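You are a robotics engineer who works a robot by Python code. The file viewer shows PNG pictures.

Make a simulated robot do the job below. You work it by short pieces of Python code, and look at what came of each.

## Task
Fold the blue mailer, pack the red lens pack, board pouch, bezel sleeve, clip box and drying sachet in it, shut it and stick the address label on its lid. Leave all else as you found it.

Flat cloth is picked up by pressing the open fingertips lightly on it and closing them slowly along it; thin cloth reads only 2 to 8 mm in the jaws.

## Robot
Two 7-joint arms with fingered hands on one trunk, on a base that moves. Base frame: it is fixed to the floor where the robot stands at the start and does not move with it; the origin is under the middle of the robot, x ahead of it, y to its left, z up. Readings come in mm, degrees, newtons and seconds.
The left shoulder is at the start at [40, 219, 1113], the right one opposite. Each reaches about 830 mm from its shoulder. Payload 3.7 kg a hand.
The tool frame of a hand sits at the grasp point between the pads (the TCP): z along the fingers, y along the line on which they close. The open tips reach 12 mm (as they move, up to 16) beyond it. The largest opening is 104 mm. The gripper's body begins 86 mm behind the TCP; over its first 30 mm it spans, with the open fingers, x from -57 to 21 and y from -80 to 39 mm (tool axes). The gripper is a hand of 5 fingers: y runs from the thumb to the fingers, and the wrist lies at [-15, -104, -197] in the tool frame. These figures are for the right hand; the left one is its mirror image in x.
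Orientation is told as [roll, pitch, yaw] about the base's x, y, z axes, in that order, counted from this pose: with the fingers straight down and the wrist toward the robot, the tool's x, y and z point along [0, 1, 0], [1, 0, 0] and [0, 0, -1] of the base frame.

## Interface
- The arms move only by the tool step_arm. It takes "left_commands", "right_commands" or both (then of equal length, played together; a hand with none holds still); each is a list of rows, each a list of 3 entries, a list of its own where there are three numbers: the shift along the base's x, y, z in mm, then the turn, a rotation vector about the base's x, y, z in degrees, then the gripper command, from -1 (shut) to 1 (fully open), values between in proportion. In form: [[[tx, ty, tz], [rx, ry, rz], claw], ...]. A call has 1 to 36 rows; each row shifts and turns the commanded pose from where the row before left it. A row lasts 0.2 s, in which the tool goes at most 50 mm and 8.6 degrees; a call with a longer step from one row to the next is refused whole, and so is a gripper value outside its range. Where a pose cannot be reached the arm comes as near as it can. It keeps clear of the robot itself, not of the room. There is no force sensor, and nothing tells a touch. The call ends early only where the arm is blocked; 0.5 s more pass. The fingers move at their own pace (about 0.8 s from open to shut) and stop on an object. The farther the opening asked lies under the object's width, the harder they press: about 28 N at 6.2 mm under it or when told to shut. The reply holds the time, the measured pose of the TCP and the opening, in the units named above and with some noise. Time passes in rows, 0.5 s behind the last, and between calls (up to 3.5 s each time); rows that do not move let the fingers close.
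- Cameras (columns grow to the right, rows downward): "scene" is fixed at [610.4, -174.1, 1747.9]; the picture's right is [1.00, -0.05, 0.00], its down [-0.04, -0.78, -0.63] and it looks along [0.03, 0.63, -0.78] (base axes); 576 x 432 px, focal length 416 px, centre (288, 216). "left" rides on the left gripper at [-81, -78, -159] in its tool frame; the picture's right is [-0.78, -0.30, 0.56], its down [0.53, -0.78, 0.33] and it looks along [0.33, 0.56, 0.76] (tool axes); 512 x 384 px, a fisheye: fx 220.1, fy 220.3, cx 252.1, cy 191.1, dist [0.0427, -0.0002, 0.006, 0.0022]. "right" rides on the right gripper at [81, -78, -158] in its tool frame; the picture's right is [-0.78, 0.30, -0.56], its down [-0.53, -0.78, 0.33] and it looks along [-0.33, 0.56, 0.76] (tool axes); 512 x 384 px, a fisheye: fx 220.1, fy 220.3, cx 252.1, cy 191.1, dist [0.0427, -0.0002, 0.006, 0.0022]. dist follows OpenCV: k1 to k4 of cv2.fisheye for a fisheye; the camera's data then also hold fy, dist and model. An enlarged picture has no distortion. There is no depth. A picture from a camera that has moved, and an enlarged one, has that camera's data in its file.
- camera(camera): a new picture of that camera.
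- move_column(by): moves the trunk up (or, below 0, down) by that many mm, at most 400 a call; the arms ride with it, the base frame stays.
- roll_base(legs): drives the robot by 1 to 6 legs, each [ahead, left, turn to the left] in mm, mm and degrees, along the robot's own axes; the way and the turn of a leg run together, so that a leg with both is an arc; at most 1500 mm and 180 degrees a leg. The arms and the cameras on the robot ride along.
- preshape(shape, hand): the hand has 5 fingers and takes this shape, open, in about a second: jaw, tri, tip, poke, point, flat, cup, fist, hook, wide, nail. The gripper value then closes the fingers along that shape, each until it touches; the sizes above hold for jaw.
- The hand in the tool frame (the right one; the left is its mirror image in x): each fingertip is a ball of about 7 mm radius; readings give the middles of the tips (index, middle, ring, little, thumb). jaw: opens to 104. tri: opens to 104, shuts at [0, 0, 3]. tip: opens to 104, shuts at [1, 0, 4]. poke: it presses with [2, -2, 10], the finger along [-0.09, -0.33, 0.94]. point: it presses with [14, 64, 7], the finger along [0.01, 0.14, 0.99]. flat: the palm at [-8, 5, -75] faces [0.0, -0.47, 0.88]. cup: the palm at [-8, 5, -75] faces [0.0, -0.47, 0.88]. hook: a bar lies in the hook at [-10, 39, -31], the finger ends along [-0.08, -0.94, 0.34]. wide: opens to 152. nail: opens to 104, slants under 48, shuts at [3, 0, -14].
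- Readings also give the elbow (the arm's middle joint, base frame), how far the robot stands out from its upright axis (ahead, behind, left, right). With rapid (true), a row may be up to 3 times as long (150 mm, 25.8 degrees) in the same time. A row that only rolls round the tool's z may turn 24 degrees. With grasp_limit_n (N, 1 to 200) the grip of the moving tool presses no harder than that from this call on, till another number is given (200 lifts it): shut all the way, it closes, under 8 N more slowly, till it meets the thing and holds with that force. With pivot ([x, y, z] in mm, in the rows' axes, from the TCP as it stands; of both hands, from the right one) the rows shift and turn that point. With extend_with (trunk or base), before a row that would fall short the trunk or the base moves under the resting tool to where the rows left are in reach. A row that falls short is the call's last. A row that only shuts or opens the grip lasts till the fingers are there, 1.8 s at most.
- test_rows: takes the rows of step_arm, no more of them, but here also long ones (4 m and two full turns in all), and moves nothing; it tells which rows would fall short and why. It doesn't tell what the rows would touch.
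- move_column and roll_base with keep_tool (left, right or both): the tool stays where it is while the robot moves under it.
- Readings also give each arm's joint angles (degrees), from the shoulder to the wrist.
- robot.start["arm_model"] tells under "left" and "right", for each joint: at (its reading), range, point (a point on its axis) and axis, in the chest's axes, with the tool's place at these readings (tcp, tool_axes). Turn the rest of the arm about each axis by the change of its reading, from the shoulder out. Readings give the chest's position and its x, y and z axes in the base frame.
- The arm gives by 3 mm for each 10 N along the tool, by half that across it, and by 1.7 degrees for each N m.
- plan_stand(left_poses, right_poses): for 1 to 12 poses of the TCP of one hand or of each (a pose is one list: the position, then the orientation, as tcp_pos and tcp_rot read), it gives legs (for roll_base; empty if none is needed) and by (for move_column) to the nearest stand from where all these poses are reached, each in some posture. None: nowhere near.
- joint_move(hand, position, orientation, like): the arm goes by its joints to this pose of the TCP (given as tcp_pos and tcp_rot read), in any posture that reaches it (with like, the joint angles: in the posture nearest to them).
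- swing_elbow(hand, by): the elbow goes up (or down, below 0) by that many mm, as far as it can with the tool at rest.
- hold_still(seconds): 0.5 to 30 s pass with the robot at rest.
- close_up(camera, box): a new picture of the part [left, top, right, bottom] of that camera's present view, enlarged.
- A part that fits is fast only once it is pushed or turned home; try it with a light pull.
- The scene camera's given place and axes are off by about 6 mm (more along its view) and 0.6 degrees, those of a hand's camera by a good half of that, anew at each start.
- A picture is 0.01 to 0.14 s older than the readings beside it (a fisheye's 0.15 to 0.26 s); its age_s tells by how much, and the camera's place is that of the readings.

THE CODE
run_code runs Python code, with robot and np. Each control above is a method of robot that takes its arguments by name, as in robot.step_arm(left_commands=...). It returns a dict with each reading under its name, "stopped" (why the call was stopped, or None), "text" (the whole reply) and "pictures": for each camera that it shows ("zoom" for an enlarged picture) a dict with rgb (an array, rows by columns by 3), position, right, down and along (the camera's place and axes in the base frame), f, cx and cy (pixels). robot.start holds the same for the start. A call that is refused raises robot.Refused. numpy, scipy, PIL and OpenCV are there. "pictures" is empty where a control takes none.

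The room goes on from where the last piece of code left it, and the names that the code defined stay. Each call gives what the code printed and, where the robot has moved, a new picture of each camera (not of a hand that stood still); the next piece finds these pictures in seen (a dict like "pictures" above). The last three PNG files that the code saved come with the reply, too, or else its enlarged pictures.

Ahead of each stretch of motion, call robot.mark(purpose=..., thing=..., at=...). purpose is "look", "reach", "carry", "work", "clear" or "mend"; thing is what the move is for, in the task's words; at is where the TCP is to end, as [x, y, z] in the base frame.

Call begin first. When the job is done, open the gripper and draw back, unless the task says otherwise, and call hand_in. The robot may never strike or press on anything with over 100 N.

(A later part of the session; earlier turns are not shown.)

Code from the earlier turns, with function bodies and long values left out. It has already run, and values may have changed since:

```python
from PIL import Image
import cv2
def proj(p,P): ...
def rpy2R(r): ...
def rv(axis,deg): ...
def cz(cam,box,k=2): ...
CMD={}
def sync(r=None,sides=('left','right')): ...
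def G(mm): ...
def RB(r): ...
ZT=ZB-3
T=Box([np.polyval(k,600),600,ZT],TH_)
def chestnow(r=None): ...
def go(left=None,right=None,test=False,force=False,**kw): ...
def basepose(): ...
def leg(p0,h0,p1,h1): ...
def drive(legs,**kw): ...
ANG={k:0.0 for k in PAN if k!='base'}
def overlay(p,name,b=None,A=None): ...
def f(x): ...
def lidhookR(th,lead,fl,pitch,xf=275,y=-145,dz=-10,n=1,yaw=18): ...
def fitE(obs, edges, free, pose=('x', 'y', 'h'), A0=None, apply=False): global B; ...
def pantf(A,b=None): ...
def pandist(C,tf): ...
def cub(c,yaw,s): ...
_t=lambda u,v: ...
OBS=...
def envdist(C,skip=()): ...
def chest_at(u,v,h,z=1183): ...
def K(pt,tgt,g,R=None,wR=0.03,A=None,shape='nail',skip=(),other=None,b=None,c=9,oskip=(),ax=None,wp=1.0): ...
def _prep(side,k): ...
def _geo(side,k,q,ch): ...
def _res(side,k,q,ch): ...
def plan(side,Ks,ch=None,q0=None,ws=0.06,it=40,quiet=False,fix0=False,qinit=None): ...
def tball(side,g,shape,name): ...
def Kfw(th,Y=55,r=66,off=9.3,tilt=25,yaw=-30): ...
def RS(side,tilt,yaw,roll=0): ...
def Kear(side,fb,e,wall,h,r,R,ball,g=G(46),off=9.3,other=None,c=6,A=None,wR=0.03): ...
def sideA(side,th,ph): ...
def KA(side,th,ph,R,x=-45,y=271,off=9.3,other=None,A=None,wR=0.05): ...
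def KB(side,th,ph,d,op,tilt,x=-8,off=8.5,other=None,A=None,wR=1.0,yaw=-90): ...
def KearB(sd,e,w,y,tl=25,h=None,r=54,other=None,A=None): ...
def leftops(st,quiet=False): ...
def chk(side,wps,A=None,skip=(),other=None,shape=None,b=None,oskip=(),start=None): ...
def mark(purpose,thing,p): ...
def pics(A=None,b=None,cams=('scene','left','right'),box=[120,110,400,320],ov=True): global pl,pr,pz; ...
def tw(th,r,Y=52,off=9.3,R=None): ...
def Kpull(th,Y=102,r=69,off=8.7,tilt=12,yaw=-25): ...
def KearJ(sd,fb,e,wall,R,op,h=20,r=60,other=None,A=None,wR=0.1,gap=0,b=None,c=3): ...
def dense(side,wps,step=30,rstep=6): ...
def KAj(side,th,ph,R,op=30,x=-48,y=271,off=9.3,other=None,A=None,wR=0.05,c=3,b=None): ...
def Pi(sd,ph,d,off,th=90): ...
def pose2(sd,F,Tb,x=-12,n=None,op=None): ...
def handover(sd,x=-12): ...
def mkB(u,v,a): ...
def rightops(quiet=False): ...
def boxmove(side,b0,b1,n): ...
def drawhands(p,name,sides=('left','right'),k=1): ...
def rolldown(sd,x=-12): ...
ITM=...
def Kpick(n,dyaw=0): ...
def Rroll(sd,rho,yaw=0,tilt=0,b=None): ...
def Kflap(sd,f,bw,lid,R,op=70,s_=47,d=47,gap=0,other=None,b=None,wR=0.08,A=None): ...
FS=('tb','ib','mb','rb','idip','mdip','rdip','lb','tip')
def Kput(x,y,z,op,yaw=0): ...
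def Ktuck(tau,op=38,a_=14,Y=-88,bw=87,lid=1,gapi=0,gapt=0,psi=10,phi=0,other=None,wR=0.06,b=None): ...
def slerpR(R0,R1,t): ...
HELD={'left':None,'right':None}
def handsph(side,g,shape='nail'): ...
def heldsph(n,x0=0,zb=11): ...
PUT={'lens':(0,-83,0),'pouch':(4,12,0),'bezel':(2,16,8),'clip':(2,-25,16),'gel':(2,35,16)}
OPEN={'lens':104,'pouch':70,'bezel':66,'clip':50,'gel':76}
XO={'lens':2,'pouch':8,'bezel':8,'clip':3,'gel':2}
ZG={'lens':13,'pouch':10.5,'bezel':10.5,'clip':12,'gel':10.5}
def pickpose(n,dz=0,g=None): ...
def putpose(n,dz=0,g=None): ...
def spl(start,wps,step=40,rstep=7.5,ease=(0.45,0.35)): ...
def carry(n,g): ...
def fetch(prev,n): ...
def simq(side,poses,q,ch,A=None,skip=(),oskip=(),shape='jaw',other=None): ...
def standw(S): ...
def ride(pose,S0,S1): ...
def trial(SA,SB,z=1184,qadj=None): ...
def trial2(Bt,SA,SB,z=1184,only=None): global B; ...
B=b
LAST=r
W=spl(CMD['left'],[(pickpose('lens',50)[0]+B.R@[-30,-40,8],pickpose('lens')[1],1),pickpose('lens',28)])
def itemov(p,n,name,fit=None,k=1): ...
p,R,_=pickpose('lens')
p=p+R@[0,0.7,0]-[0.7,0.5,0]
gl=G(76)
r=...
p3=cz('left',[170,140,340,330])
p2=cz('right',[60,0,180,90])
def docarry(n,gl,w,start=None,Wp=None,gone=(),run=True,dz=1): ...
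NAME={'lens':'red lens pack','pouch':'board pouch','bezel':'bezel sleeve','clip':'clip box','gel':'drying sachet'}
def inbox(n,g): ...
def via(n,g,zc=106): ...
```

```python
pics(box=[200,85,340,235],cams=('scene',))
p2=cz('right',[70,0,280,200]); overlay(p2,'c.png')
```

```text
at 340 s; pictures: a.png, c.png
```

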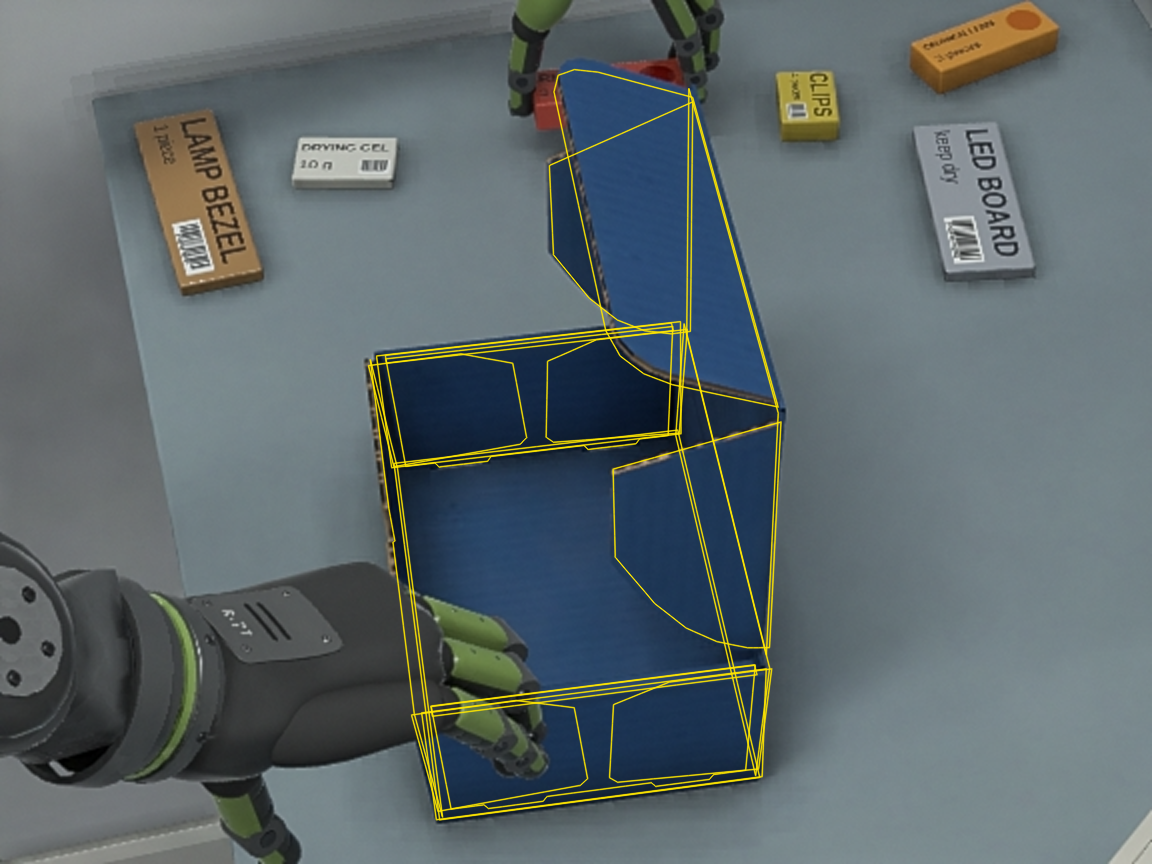

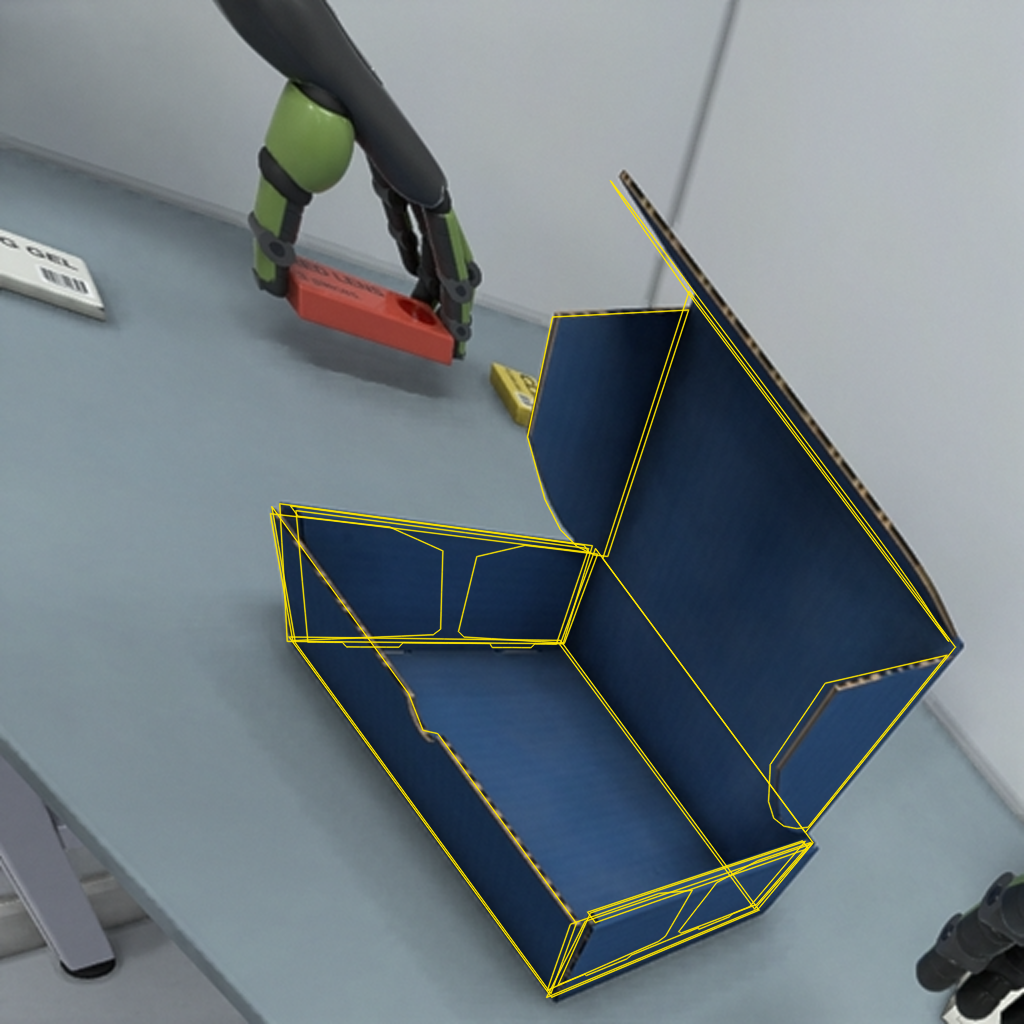

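```python
ANG['tuck']=63
r=docarry('lens',gl,88,dz=0.5)
pics(box=[200,85,340,235],cams=('left',))
```

```text
16 {'err': 0, 'pan': (4, 'palm00', 'lfR'), 'env': (42, 'item', 'table'), 'trunk': 225, 'wall': 129, 'q4': (45, 114), 'lim': 21, 'oh': 39} (4, 'imcp', 'lfR')
left tcp [604.4, 562.5, 867.2] [0.2, 0.2, 6.2] op 90.3 q [51, 28, -56, 93, 25, -82, 55] elb [297, 777, 1012] tips [-6.1, 51.2, 4.9] [0.9, -50.5, 3.9]
base [28.8, 427.3, -0.1] chest [31.5, 423.7, 1184.4] t 344.1
  err left [-0.1  0.1  1.8] [ 0.2  0.2 -0.1] box [ -0.1 -78.9  15.3] wall elbow 318
at 344 s; pictures: scene, left, b.png
```

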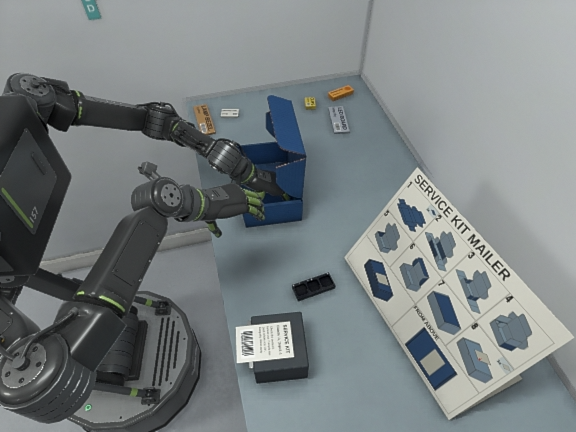

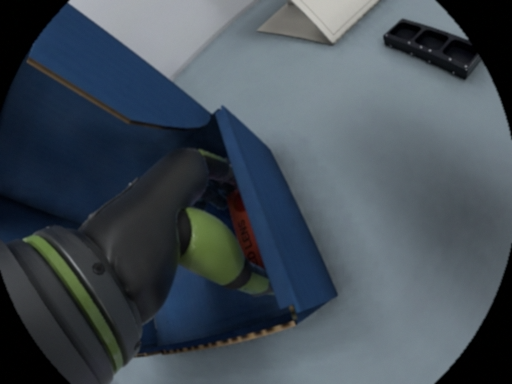

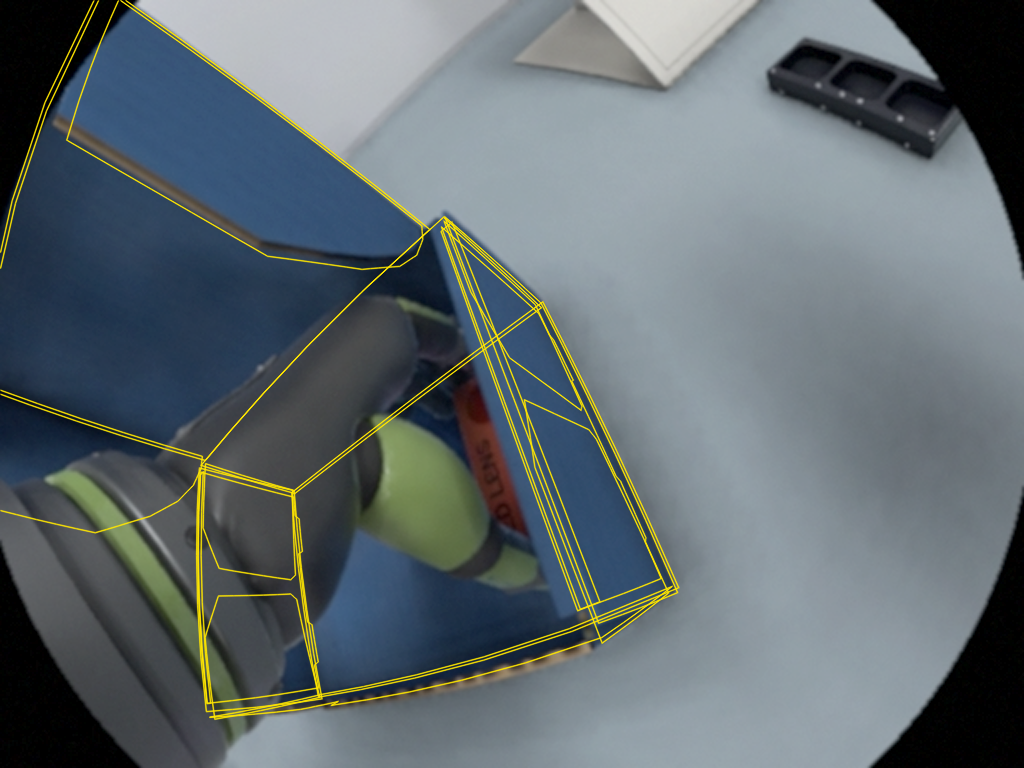

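```python
def standnow():
    p,h=basepose(); l=T.l(np.append(p[:2],ZT)); return np.array([l[0],l[1],h])
def ridechk(poseL,qL,S0,S1,gone=(),n=8):
    qR=np.array(LAST['right_joint angles']); pR=(np.array(LAST['right_tcp_pos']),rpy2R(LAST['right_tcp_rot']),CMD['right'][2]); Sn=standnow()
    for side,ps,q,Sb in (('left',poseL,qL,S0),('right',pR,qR,Sn)):
        out=[]
        for t in np.linspace(0,1,n):
            S=np.array(S0)+(np.array(S1)-S0)*t; x=ride(ps,Sb,S); _,st,_=simq(side,[x],q,chest_at(*S,1184),oskip=gone); out.append(st)
        print('  ride',side,min(s['pan'] for s in out),min(s['env'] for s in out),'wall',min(s['wall'] for s in out),'end T',T.l(x[0]).round())
SA=standnow(); SB=np.array([-338,38,-17.5])
M=ride(pickpose('pouch',48),SB,SA); print(B.l(M[0]),T.l(M[0]))
def leave(prev,n,g0,gm):
    p,R,_=CMD['left']; g=G(OPEN[n]); I=inbox(prev,gm)[::-1]; V=via(n,g)[:2]
    I[-1]=I[-1][:2]+(min(gm,g),)
    if prev=='gel': V[0]=(B.w([-50,72,106]),V[0][1],g)
    return [(p+[0,0,24],R,g0)]+I+V
W=leave('lens','pouch',1,G(80))+[(B.w([-18,255,92]),slerpR(RB([0,0,0]),M[1],0.6),M[2]),M]
P=spl((CMD['left'][0],CMD['left'][1],1),W)
q,st,_=simq('left',P[1:],np.array(LAST['left_joint angles']),chestnow(),oskip=['lens'],other=tuple(CMD['right'])+('jaw',)); print(len(P),st,q.round())
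ridechk(M,q,SA,SB,gone=['lens'])
q2,st,_=simq('left',[pickpose('pouch',48),pickpose('pouch',0)],q,chest_at(*SB,1184),oskip=['lens','pouch'],skip=FS); print(st,q2.round())
```

```text
[ 90.6 366.8  55.5] [310.2 359.2  58.5]
16 {'err': 0, 'pan': (5, 'palm00', 'lfR'), 'env': (47, 'elb', 'wall'), 'trunk': 230, 'wall': 130, 'q4': (34, 114), 'lim': 22, 'oh': 40} [ 64.  47. -36.  34.  55. -56.  -5.]
  ride left (102, 'cam', 'lid') (34, 'mb', 'clip') wall 154 end T [488. 249.  58.]
  ride right (142, 'ib', 'lfR') (152, 'tb', 'stand') wall 791 end T [  72. -251.  211.]
{'err': 0, 'pan': (110, 'cam', 'lid'), 'env': (35, 'ldip', 'table'), 'trunk': 277, 'wall': 212, 'q4': (27, 35), 'lim': 25, 'oh': 1000.0} [ 61.  44. -35.  27.  57. -50.  -8.]
at 344 s; pictures: none, as the robot has not moved
```

```python
mark('clear','red lens pack',P[3][0])
r=go(left=[(None,None,1,1)]+P[:5],quiet=True)
mark('reach','board pouch',pickpose('pouch',48)[0])
r=go(left=P[5:])
OBS.pop('lens',None)
r,D,p0_,p1_=drive([leg(*basepose(),standw(SB),SB[2])]); LAST=r; print(standnow())
p3=cz('left',[150,130,350,330]); itemov(p3,'pouch','b.png')
pics(box=[200,85,360,235],cams=('scene',),ov=False)
```

```text
left tcp [645.2, 1014.6, 908.6] [0.1, 0.2, 18.7] op 70.3 q [63, 48, -35, 37, 54, -57, -3] elb [273, 870, 1100] tips [-5.7, 42.2, 4.2] [-0.3, -42.4, 2.7]
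base [28.8, 427.3, -0.1] chest [32.5, 425.7, 1186.0] t 350.4
  err left [-0.2 -0.8  1.2] [ 0.   0.2 -0.3] box [ 90.3 366.   56.7] wall elbow 221
left tcp [845.1, 938.4, 910.7] [0.0, 0.2, 1.1] op 70.3 q [63, 48, -35, 37, 54, -58, -3] elb [448, 915, 1100] tips [-5.7, 42.2, 4.2] [-0.3, -42.4, 2.7]
right tcp [539.2, 368.6, 1060.4] [-0.3, -10.1, 16.1] op 73.2 q [99, 41, -91, 115, -116, 57, -130] elb [229, 82, 1227] tips [6.9, 42.8, 4.5] [-0.1, -42.9, 3.1]
base [80.4, 564.3, -17.6] chest [81.5, 565.4, 1185.4] t 352.5
  err left [-0.2 -1.4  3.3]
  err right [-1.8  2.2 -1.1]
[-335.7   34.3  -17.6]
at 352 s; pictures: scene, right, left, b.png, a.png
```

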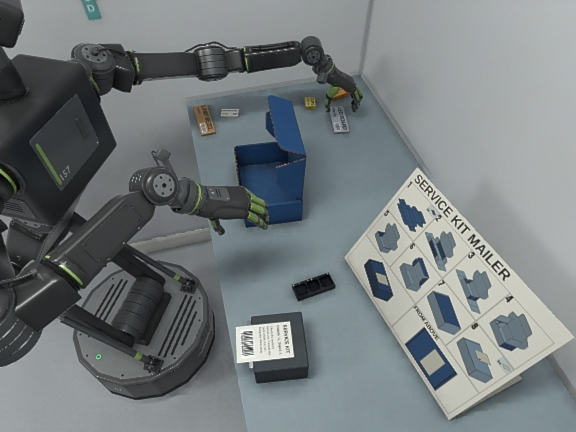

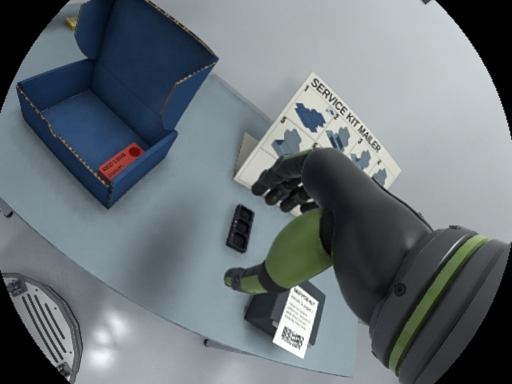

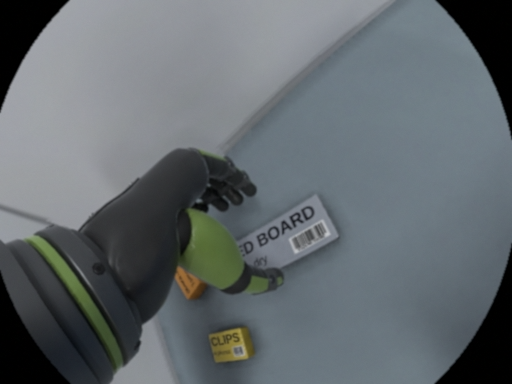

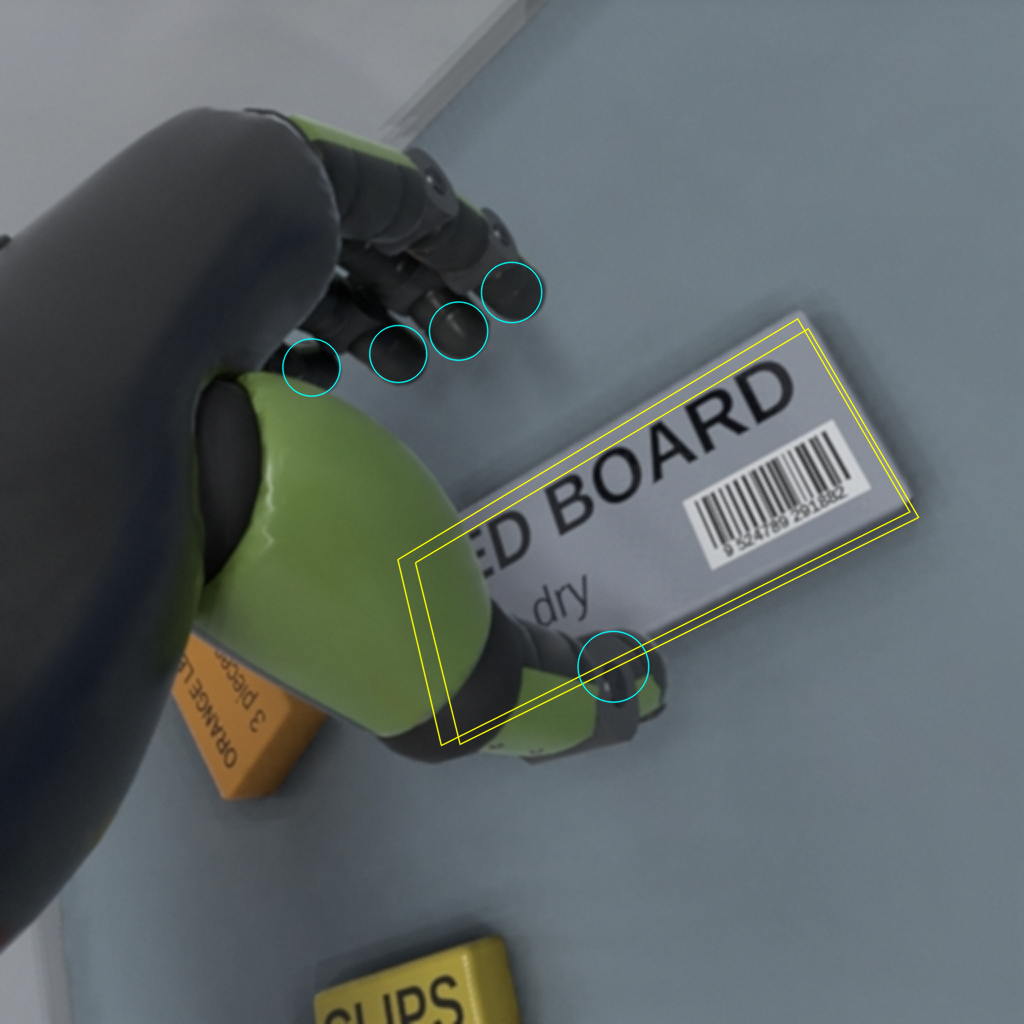

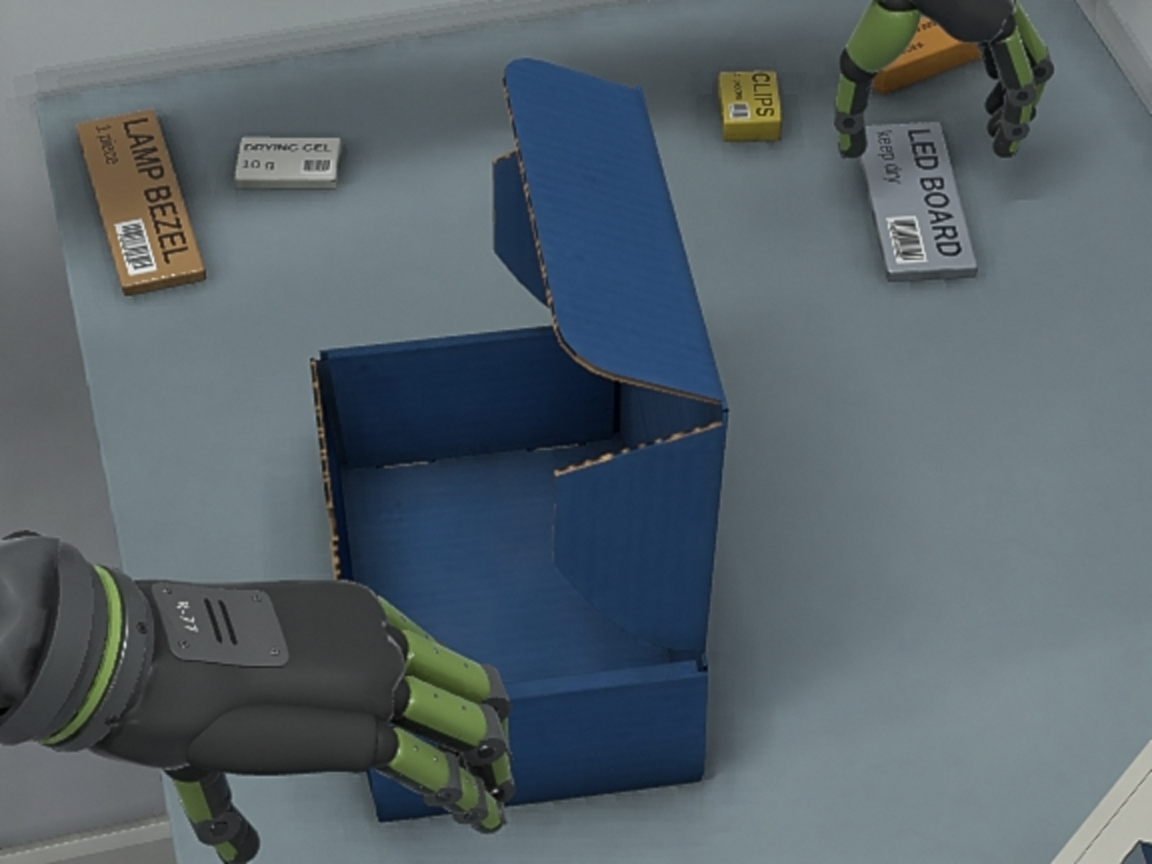

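```python
sync(r)
XO.update(pouch=3,bezel=3)
ITM['pouch']=((843.4,952.6),1.5,(52,134,7.5))
def pickit(n,gl,dz=-0.7,lim=10,tilt=1.0,above=22):
    p,R,g=pickpose(n,dz); R=R@rv([1,0,0],0)   # tilt below
    R=rv([0,0,1],ITM[n][1])@rpy2R([0,-tilt,0])
    mark('reach',NAME[n],p)
    r=go(left=spl(CMD['left'],[(p+[0,0,above],R,g),(p,R,g)],step=24,ease=(0.6,0.25)))
    r=go(left=[(p,R,gl,1)],grasp_limit_n=lim); print(r['left_fingertips'])
    return p,R,r
print((rpy2R([0,-1,0])@[0,-30,0])[2])
gl=G(42)
p,R,r=pickit('pouch',gl)
if r['left_opening']>46:
    mark('carry',NAME['pouch'],putpose('pouch')[0])
    r=go(left=[(p+[0,0,8],R,gl,1),(p+[0,0,24],R,gl,1),(p+[0,0,46],R,gl,1)]); print(r['left_fingertips'])
p3=cz('left',[150,130,350,330]); itemov(p3,'pouch','b.png')
p2=cz('scene',[300,70,380,140]); Image.fromarray(p2['rgb']).save('a.png')
```

```text
-0.5235721931185053
left tcp [843.0, 950.4, 861.2] [-0.3, -1.1, 1.6] op 70.2 q [60, 46, -33, 30, 56, -50, -8] elb [445, 908, 1083] tips [-5.7, 42.2, 4.2] [-0.3, -42.4, 2.7]
base [80.4, 564.3, -17.6] chest [80.9, 565.3, 1184.9] t 353.6
  err left [-0.5  0.8  2.5] [-0.3 -0.1  0.1] box [279.8 280.4   9.3] wall elbow 219
left tcp [843.3, 951.4, 862.3] [-0.3, -0.9, 1.6] op 42.3 q [60, 46, -33, 30, 56, -50, -8] elb [448, 911, 1085] tips [-5.9, 26.3, 3.2] [0.2, -33.3, 3.2]
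base [80.3, 564.3, -17.6] chest [80.4, 565.4, 1184.8] t 355.1
  err left [-0.2  1.8  3.6] [-0.3  0.1  0.1] box [280.2 281.3  10.4] wall elbow 217
[[-5.9, 26.3, 3.2], [11.3, 26.1, 3.4], [27.2, 24.9, 0.3], [42.8, 23.6, -12.5], [0.2, -33.3, 3.2]]
at 355 s; pictures: scene, left, b.png, a.png
```

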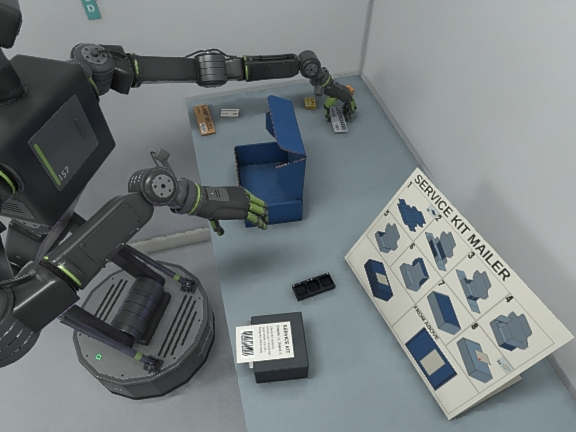

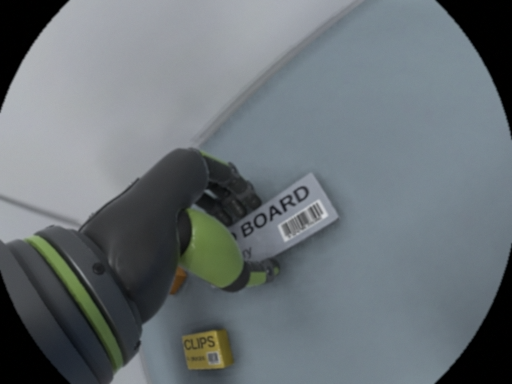

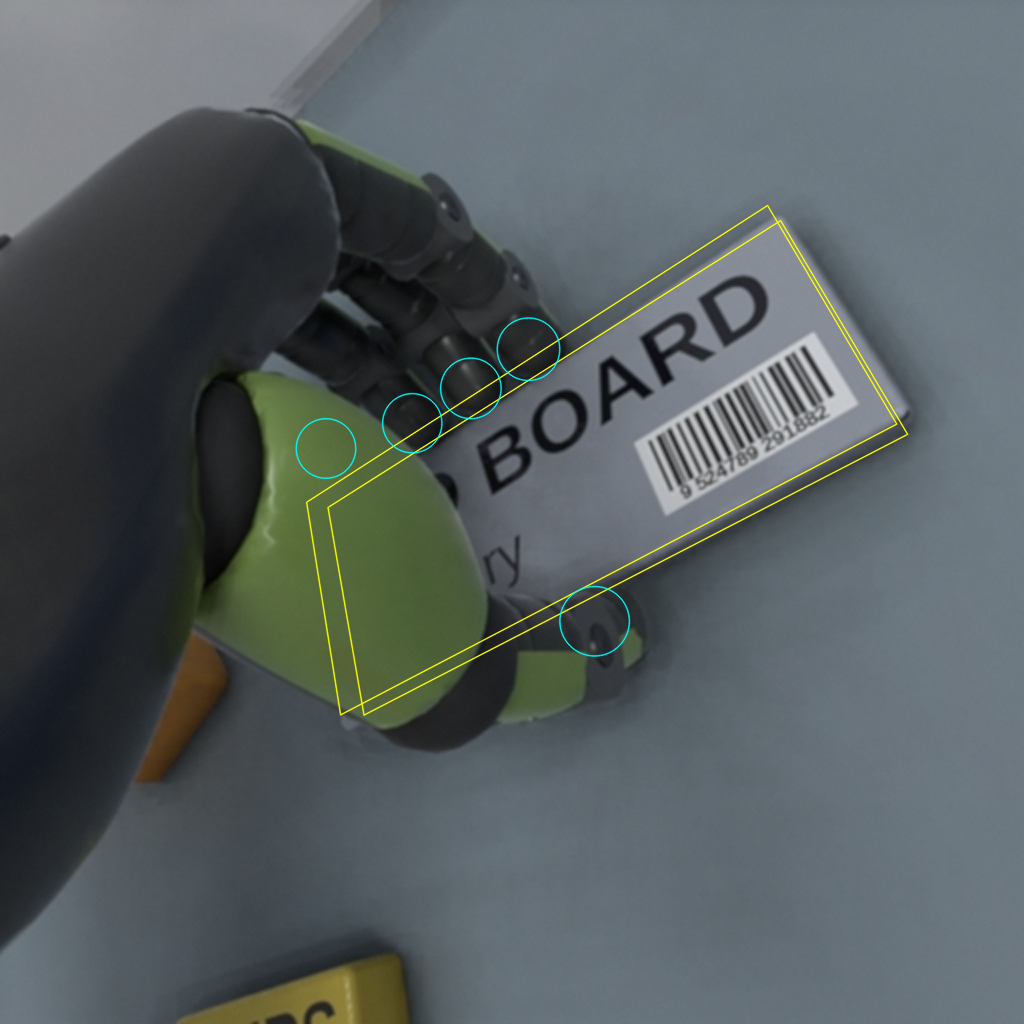

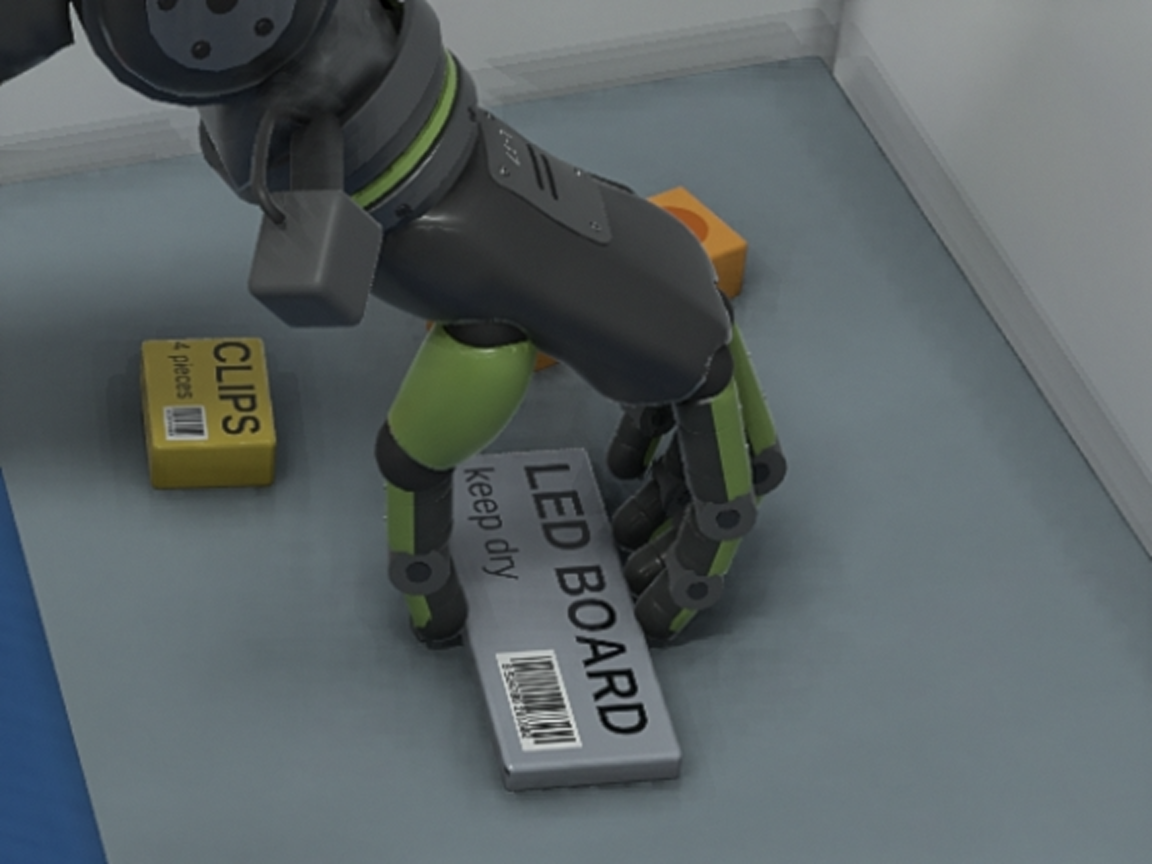

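```python
mark('carry',NAME['pouch'],putpose('pouch')[0])
r=go(left=[(p+[0,0,7],R,gl,1),(p+[0,0,18],R,gl,1),(p+[0,0,34],R,gl,1),(p+[0,0,48],R,gl,1)]); print(r['left_fingertips'])
p3=cz('left',[150,130,350,330]); itemov(p3,'pouch','b.png')
p2=cz('scene',[300,70,380,140]); Image.fromarray(p2['rgb']).save('a.png')
```

```text
left tcp [843.0, 950.7, 906.2] [-0.1, -1.1, 1.7] op 41.9 q [61, 49, -33, 38, 54, -56, -4] elb [442, 919, 1096] tips [-5.9, 26.3, 3.2] [0.2, -33.3, 3.2]
base [80.4, 564.3, -17.6] chest [80.5, 565.2, 1184.9] t 356.4
  err left [-0.5  1.1 -0.5] [-0.1 -0.1  0.2] box [279.8 280.7  54.3] wall elbow 208
[[-5.9, 26.3, 3.2], [11.4, 27.3, 4.3], [27.5, 23.3, 0.5], [41.1, 22.6, -11.8], [0.2, -33.3, 3.2]]
at 356 s; pictures: scene, left, b.png, a.png
```

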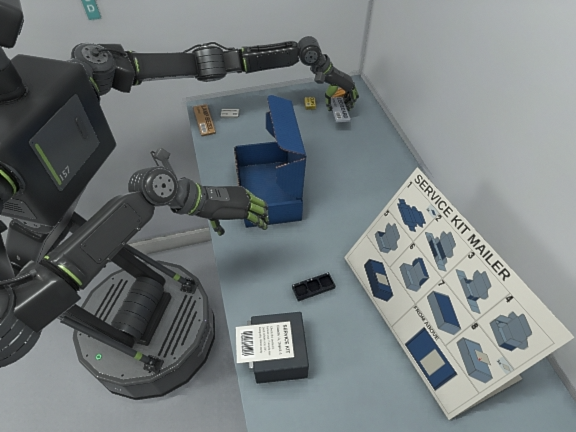

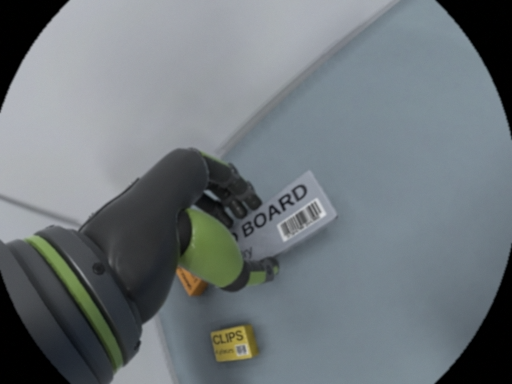

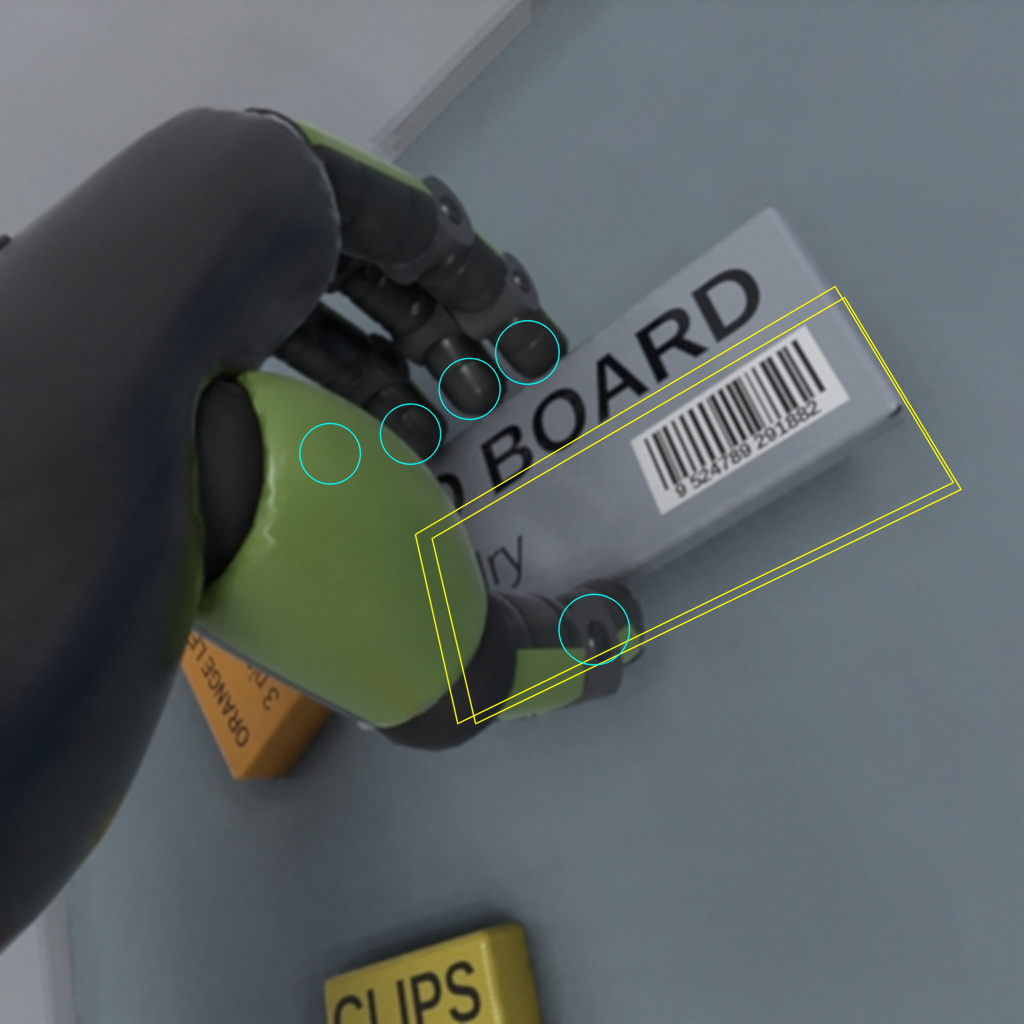

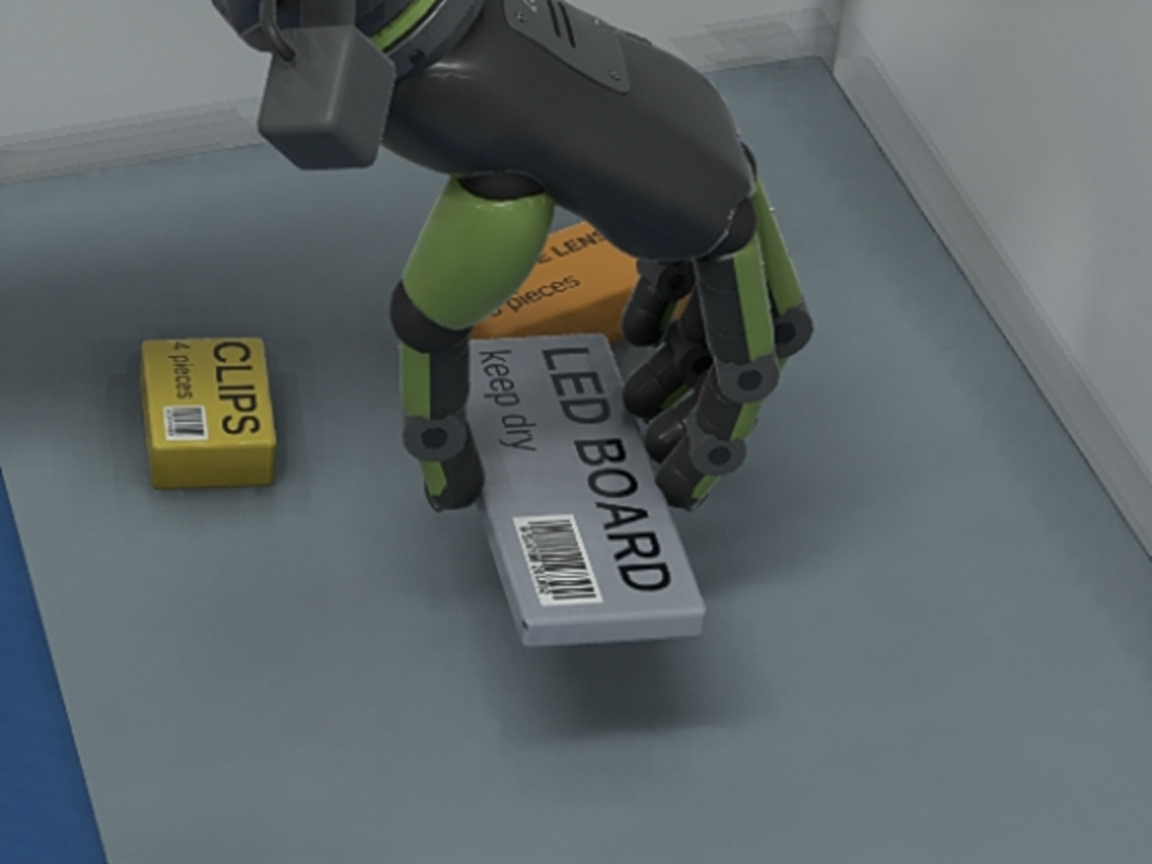

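```python
SA=np.array([-414,-90,0.])
ZG['pouch']=13; PUT['pouch']=(7,14,0)
HELD['left']=heldsph('pouch',3,13); ridechk(tuple(CMD['left']),np.array(LAST['left_joint angles']),standnow(),SA,gone=['pouch']); HELD['left']=None
r,D,p0_,p1_=drive([leg(*basepose(),standw(SA),SA[2])]); LAST=r; sync(r); print(standnow(),r['left_opening'])
OBS.pop('pouch',None)
g=G(48); Rb=RB([0,0,0])
Wp=[(B.w([-18,255,96]),slerpR(Rb,CMD['left'][1],0.55),g)]+via('pouch',g)[::-1][-2:]+inbox('pouch',g)+[None]
docarry('pouch',gl,48,Wp=Wp,run=False)
p3=cz('left',[150,130,350,330]); itemov(p3,'clip','b.png')
```

```text
ride left (106, 'cam', 'lfL') (31, 'item', 'clip') wall 144 end T [307. 369.  58.]
  ride right (141, 'ib', 'lfR') (152, 'tb', 'stand') wall 792 end T [  62. -240.  211.]
left tcp [637.6, 1024.6, 905.9] [-0.1, -1.1, 19.4] op 40.8 q [61, 49, -33, 38, 54, -56, -4] elb [261, 879, 1096] tips [-5.9, 26.3, 3.2] [0.2, -33.3, 3.2]
right tcp [525.5, 377.8, 1060.2] [-0.1, -10.1, 33.8] op 73.2 q [99, 41, -91, 115, -116, 57, -130] elb [315, 12, 1225] tips [6.9, 42.8, 4.5] [-0.1, -42.9, 3.1]
base [27.4, 423.9, -0.0] chest [29.4, 425.8, 1185.1] t 358.4
  err left [-0.7  2.7 -0.8]
  err right [ 1.6  1.7 -0.2]
[-416.5  -92.2   -0. ] 40.8
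15 {'err': 0, 'pan': (13, 'item', 'bL'), 'env': (47, 'item', 'table'), 'trunk': 248, 'wall': 132, 'q4': (47, 114), 'lim': 25, 'oh': 124} (26, 'mpip', 'bw')
at 358 s; pictures: scene, right, left, b.png
```

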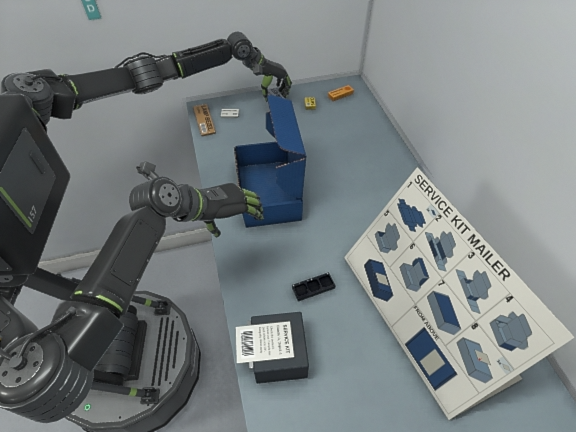

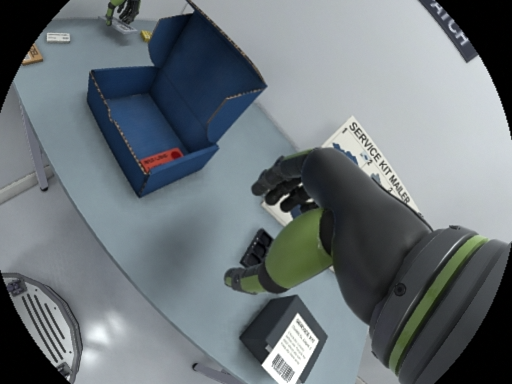

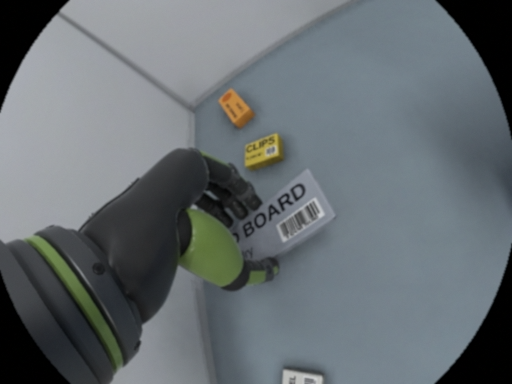

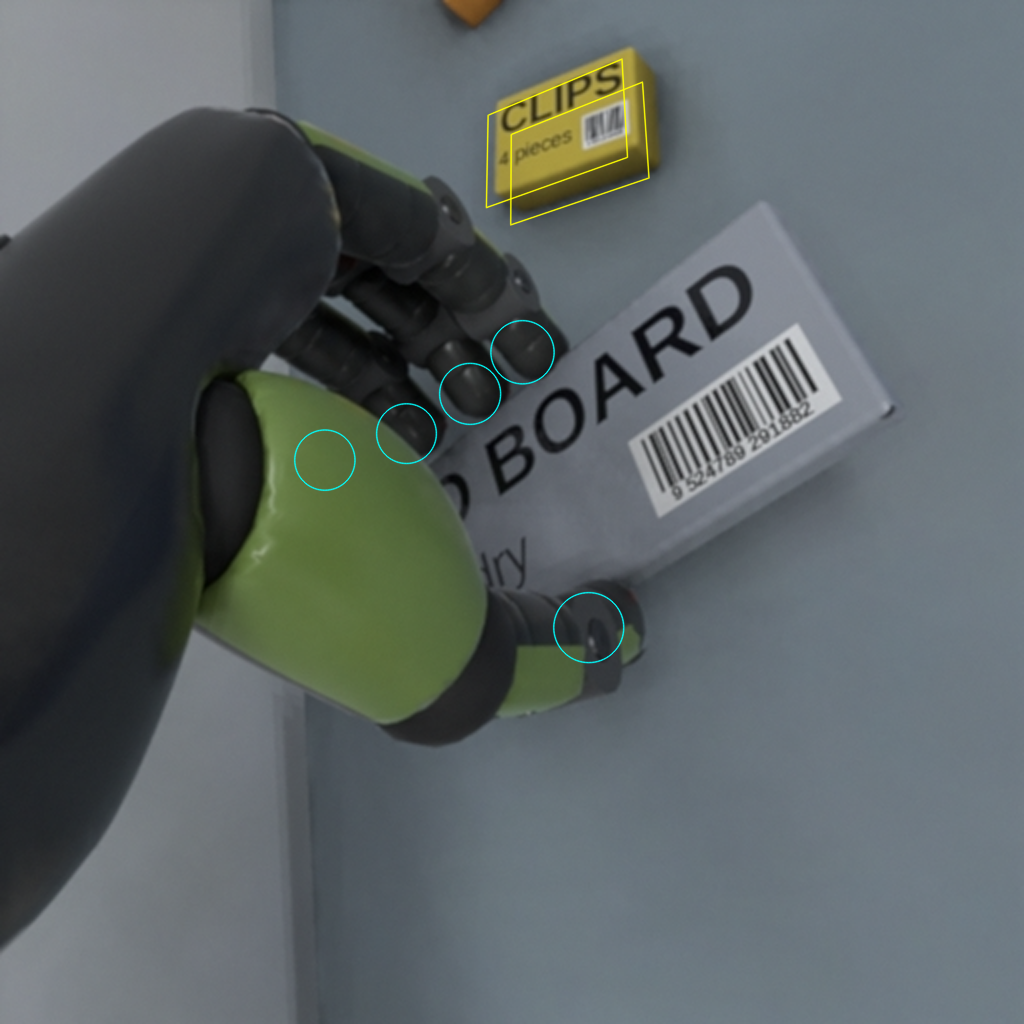

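```python
Wp=[(w[0]+[0,0,4],w[1],w[2]) for w in Wp[:-2]]+Wp[-2:]
r=docarry('pouch',gl,48,Wp=Wp,dz=0.5)
print(r['left_fingertips'])
p3=cz('left',[150,130,380,340]); Image.fromarray(p3['rgb']).save('b.png')
p2=cz('right',[80,60,230,200]); Image.fromarray(p2['rgb']).save('c.png')
```

```text
15 {'err': 0, 'pan': (17, 'item', 'sL'), 'env': (47, 'item', 'table'), 'trunk': 248, 'wall': 132, 'q4': (47, 114), 'lim': 25, 'oh': 124} (26, 'mpip', 'bw')
left tcp [600.9, 650.7, 871.0] [-0.4, -0.3, 6.0] op 41.1 q [46, 38, -47, 95, 30, -76, 46] elb [259, 832, 1015] tips [-5.5, 25.6, 3.8] [0.2, -33.3, 3.2]
base [27.4, 423.9, -0.0] chest [28.1, 425.4, 1184.8] t 361.9
  err left [-0.7 -1.9  5.6] [-0.4 -0.3 -0.3] box [ 6.1  9.2 19.1] wall elbow 256
[[-5.5, 25.6, 3.8], [10.8, 25.6, 4.7], [27.5, 23.3, 0.5], [42.0, 21.4, -11.7], [0.2, -33.3, 3.2]]
at 362 s; pictures: scene, left, b.png, c.png
```

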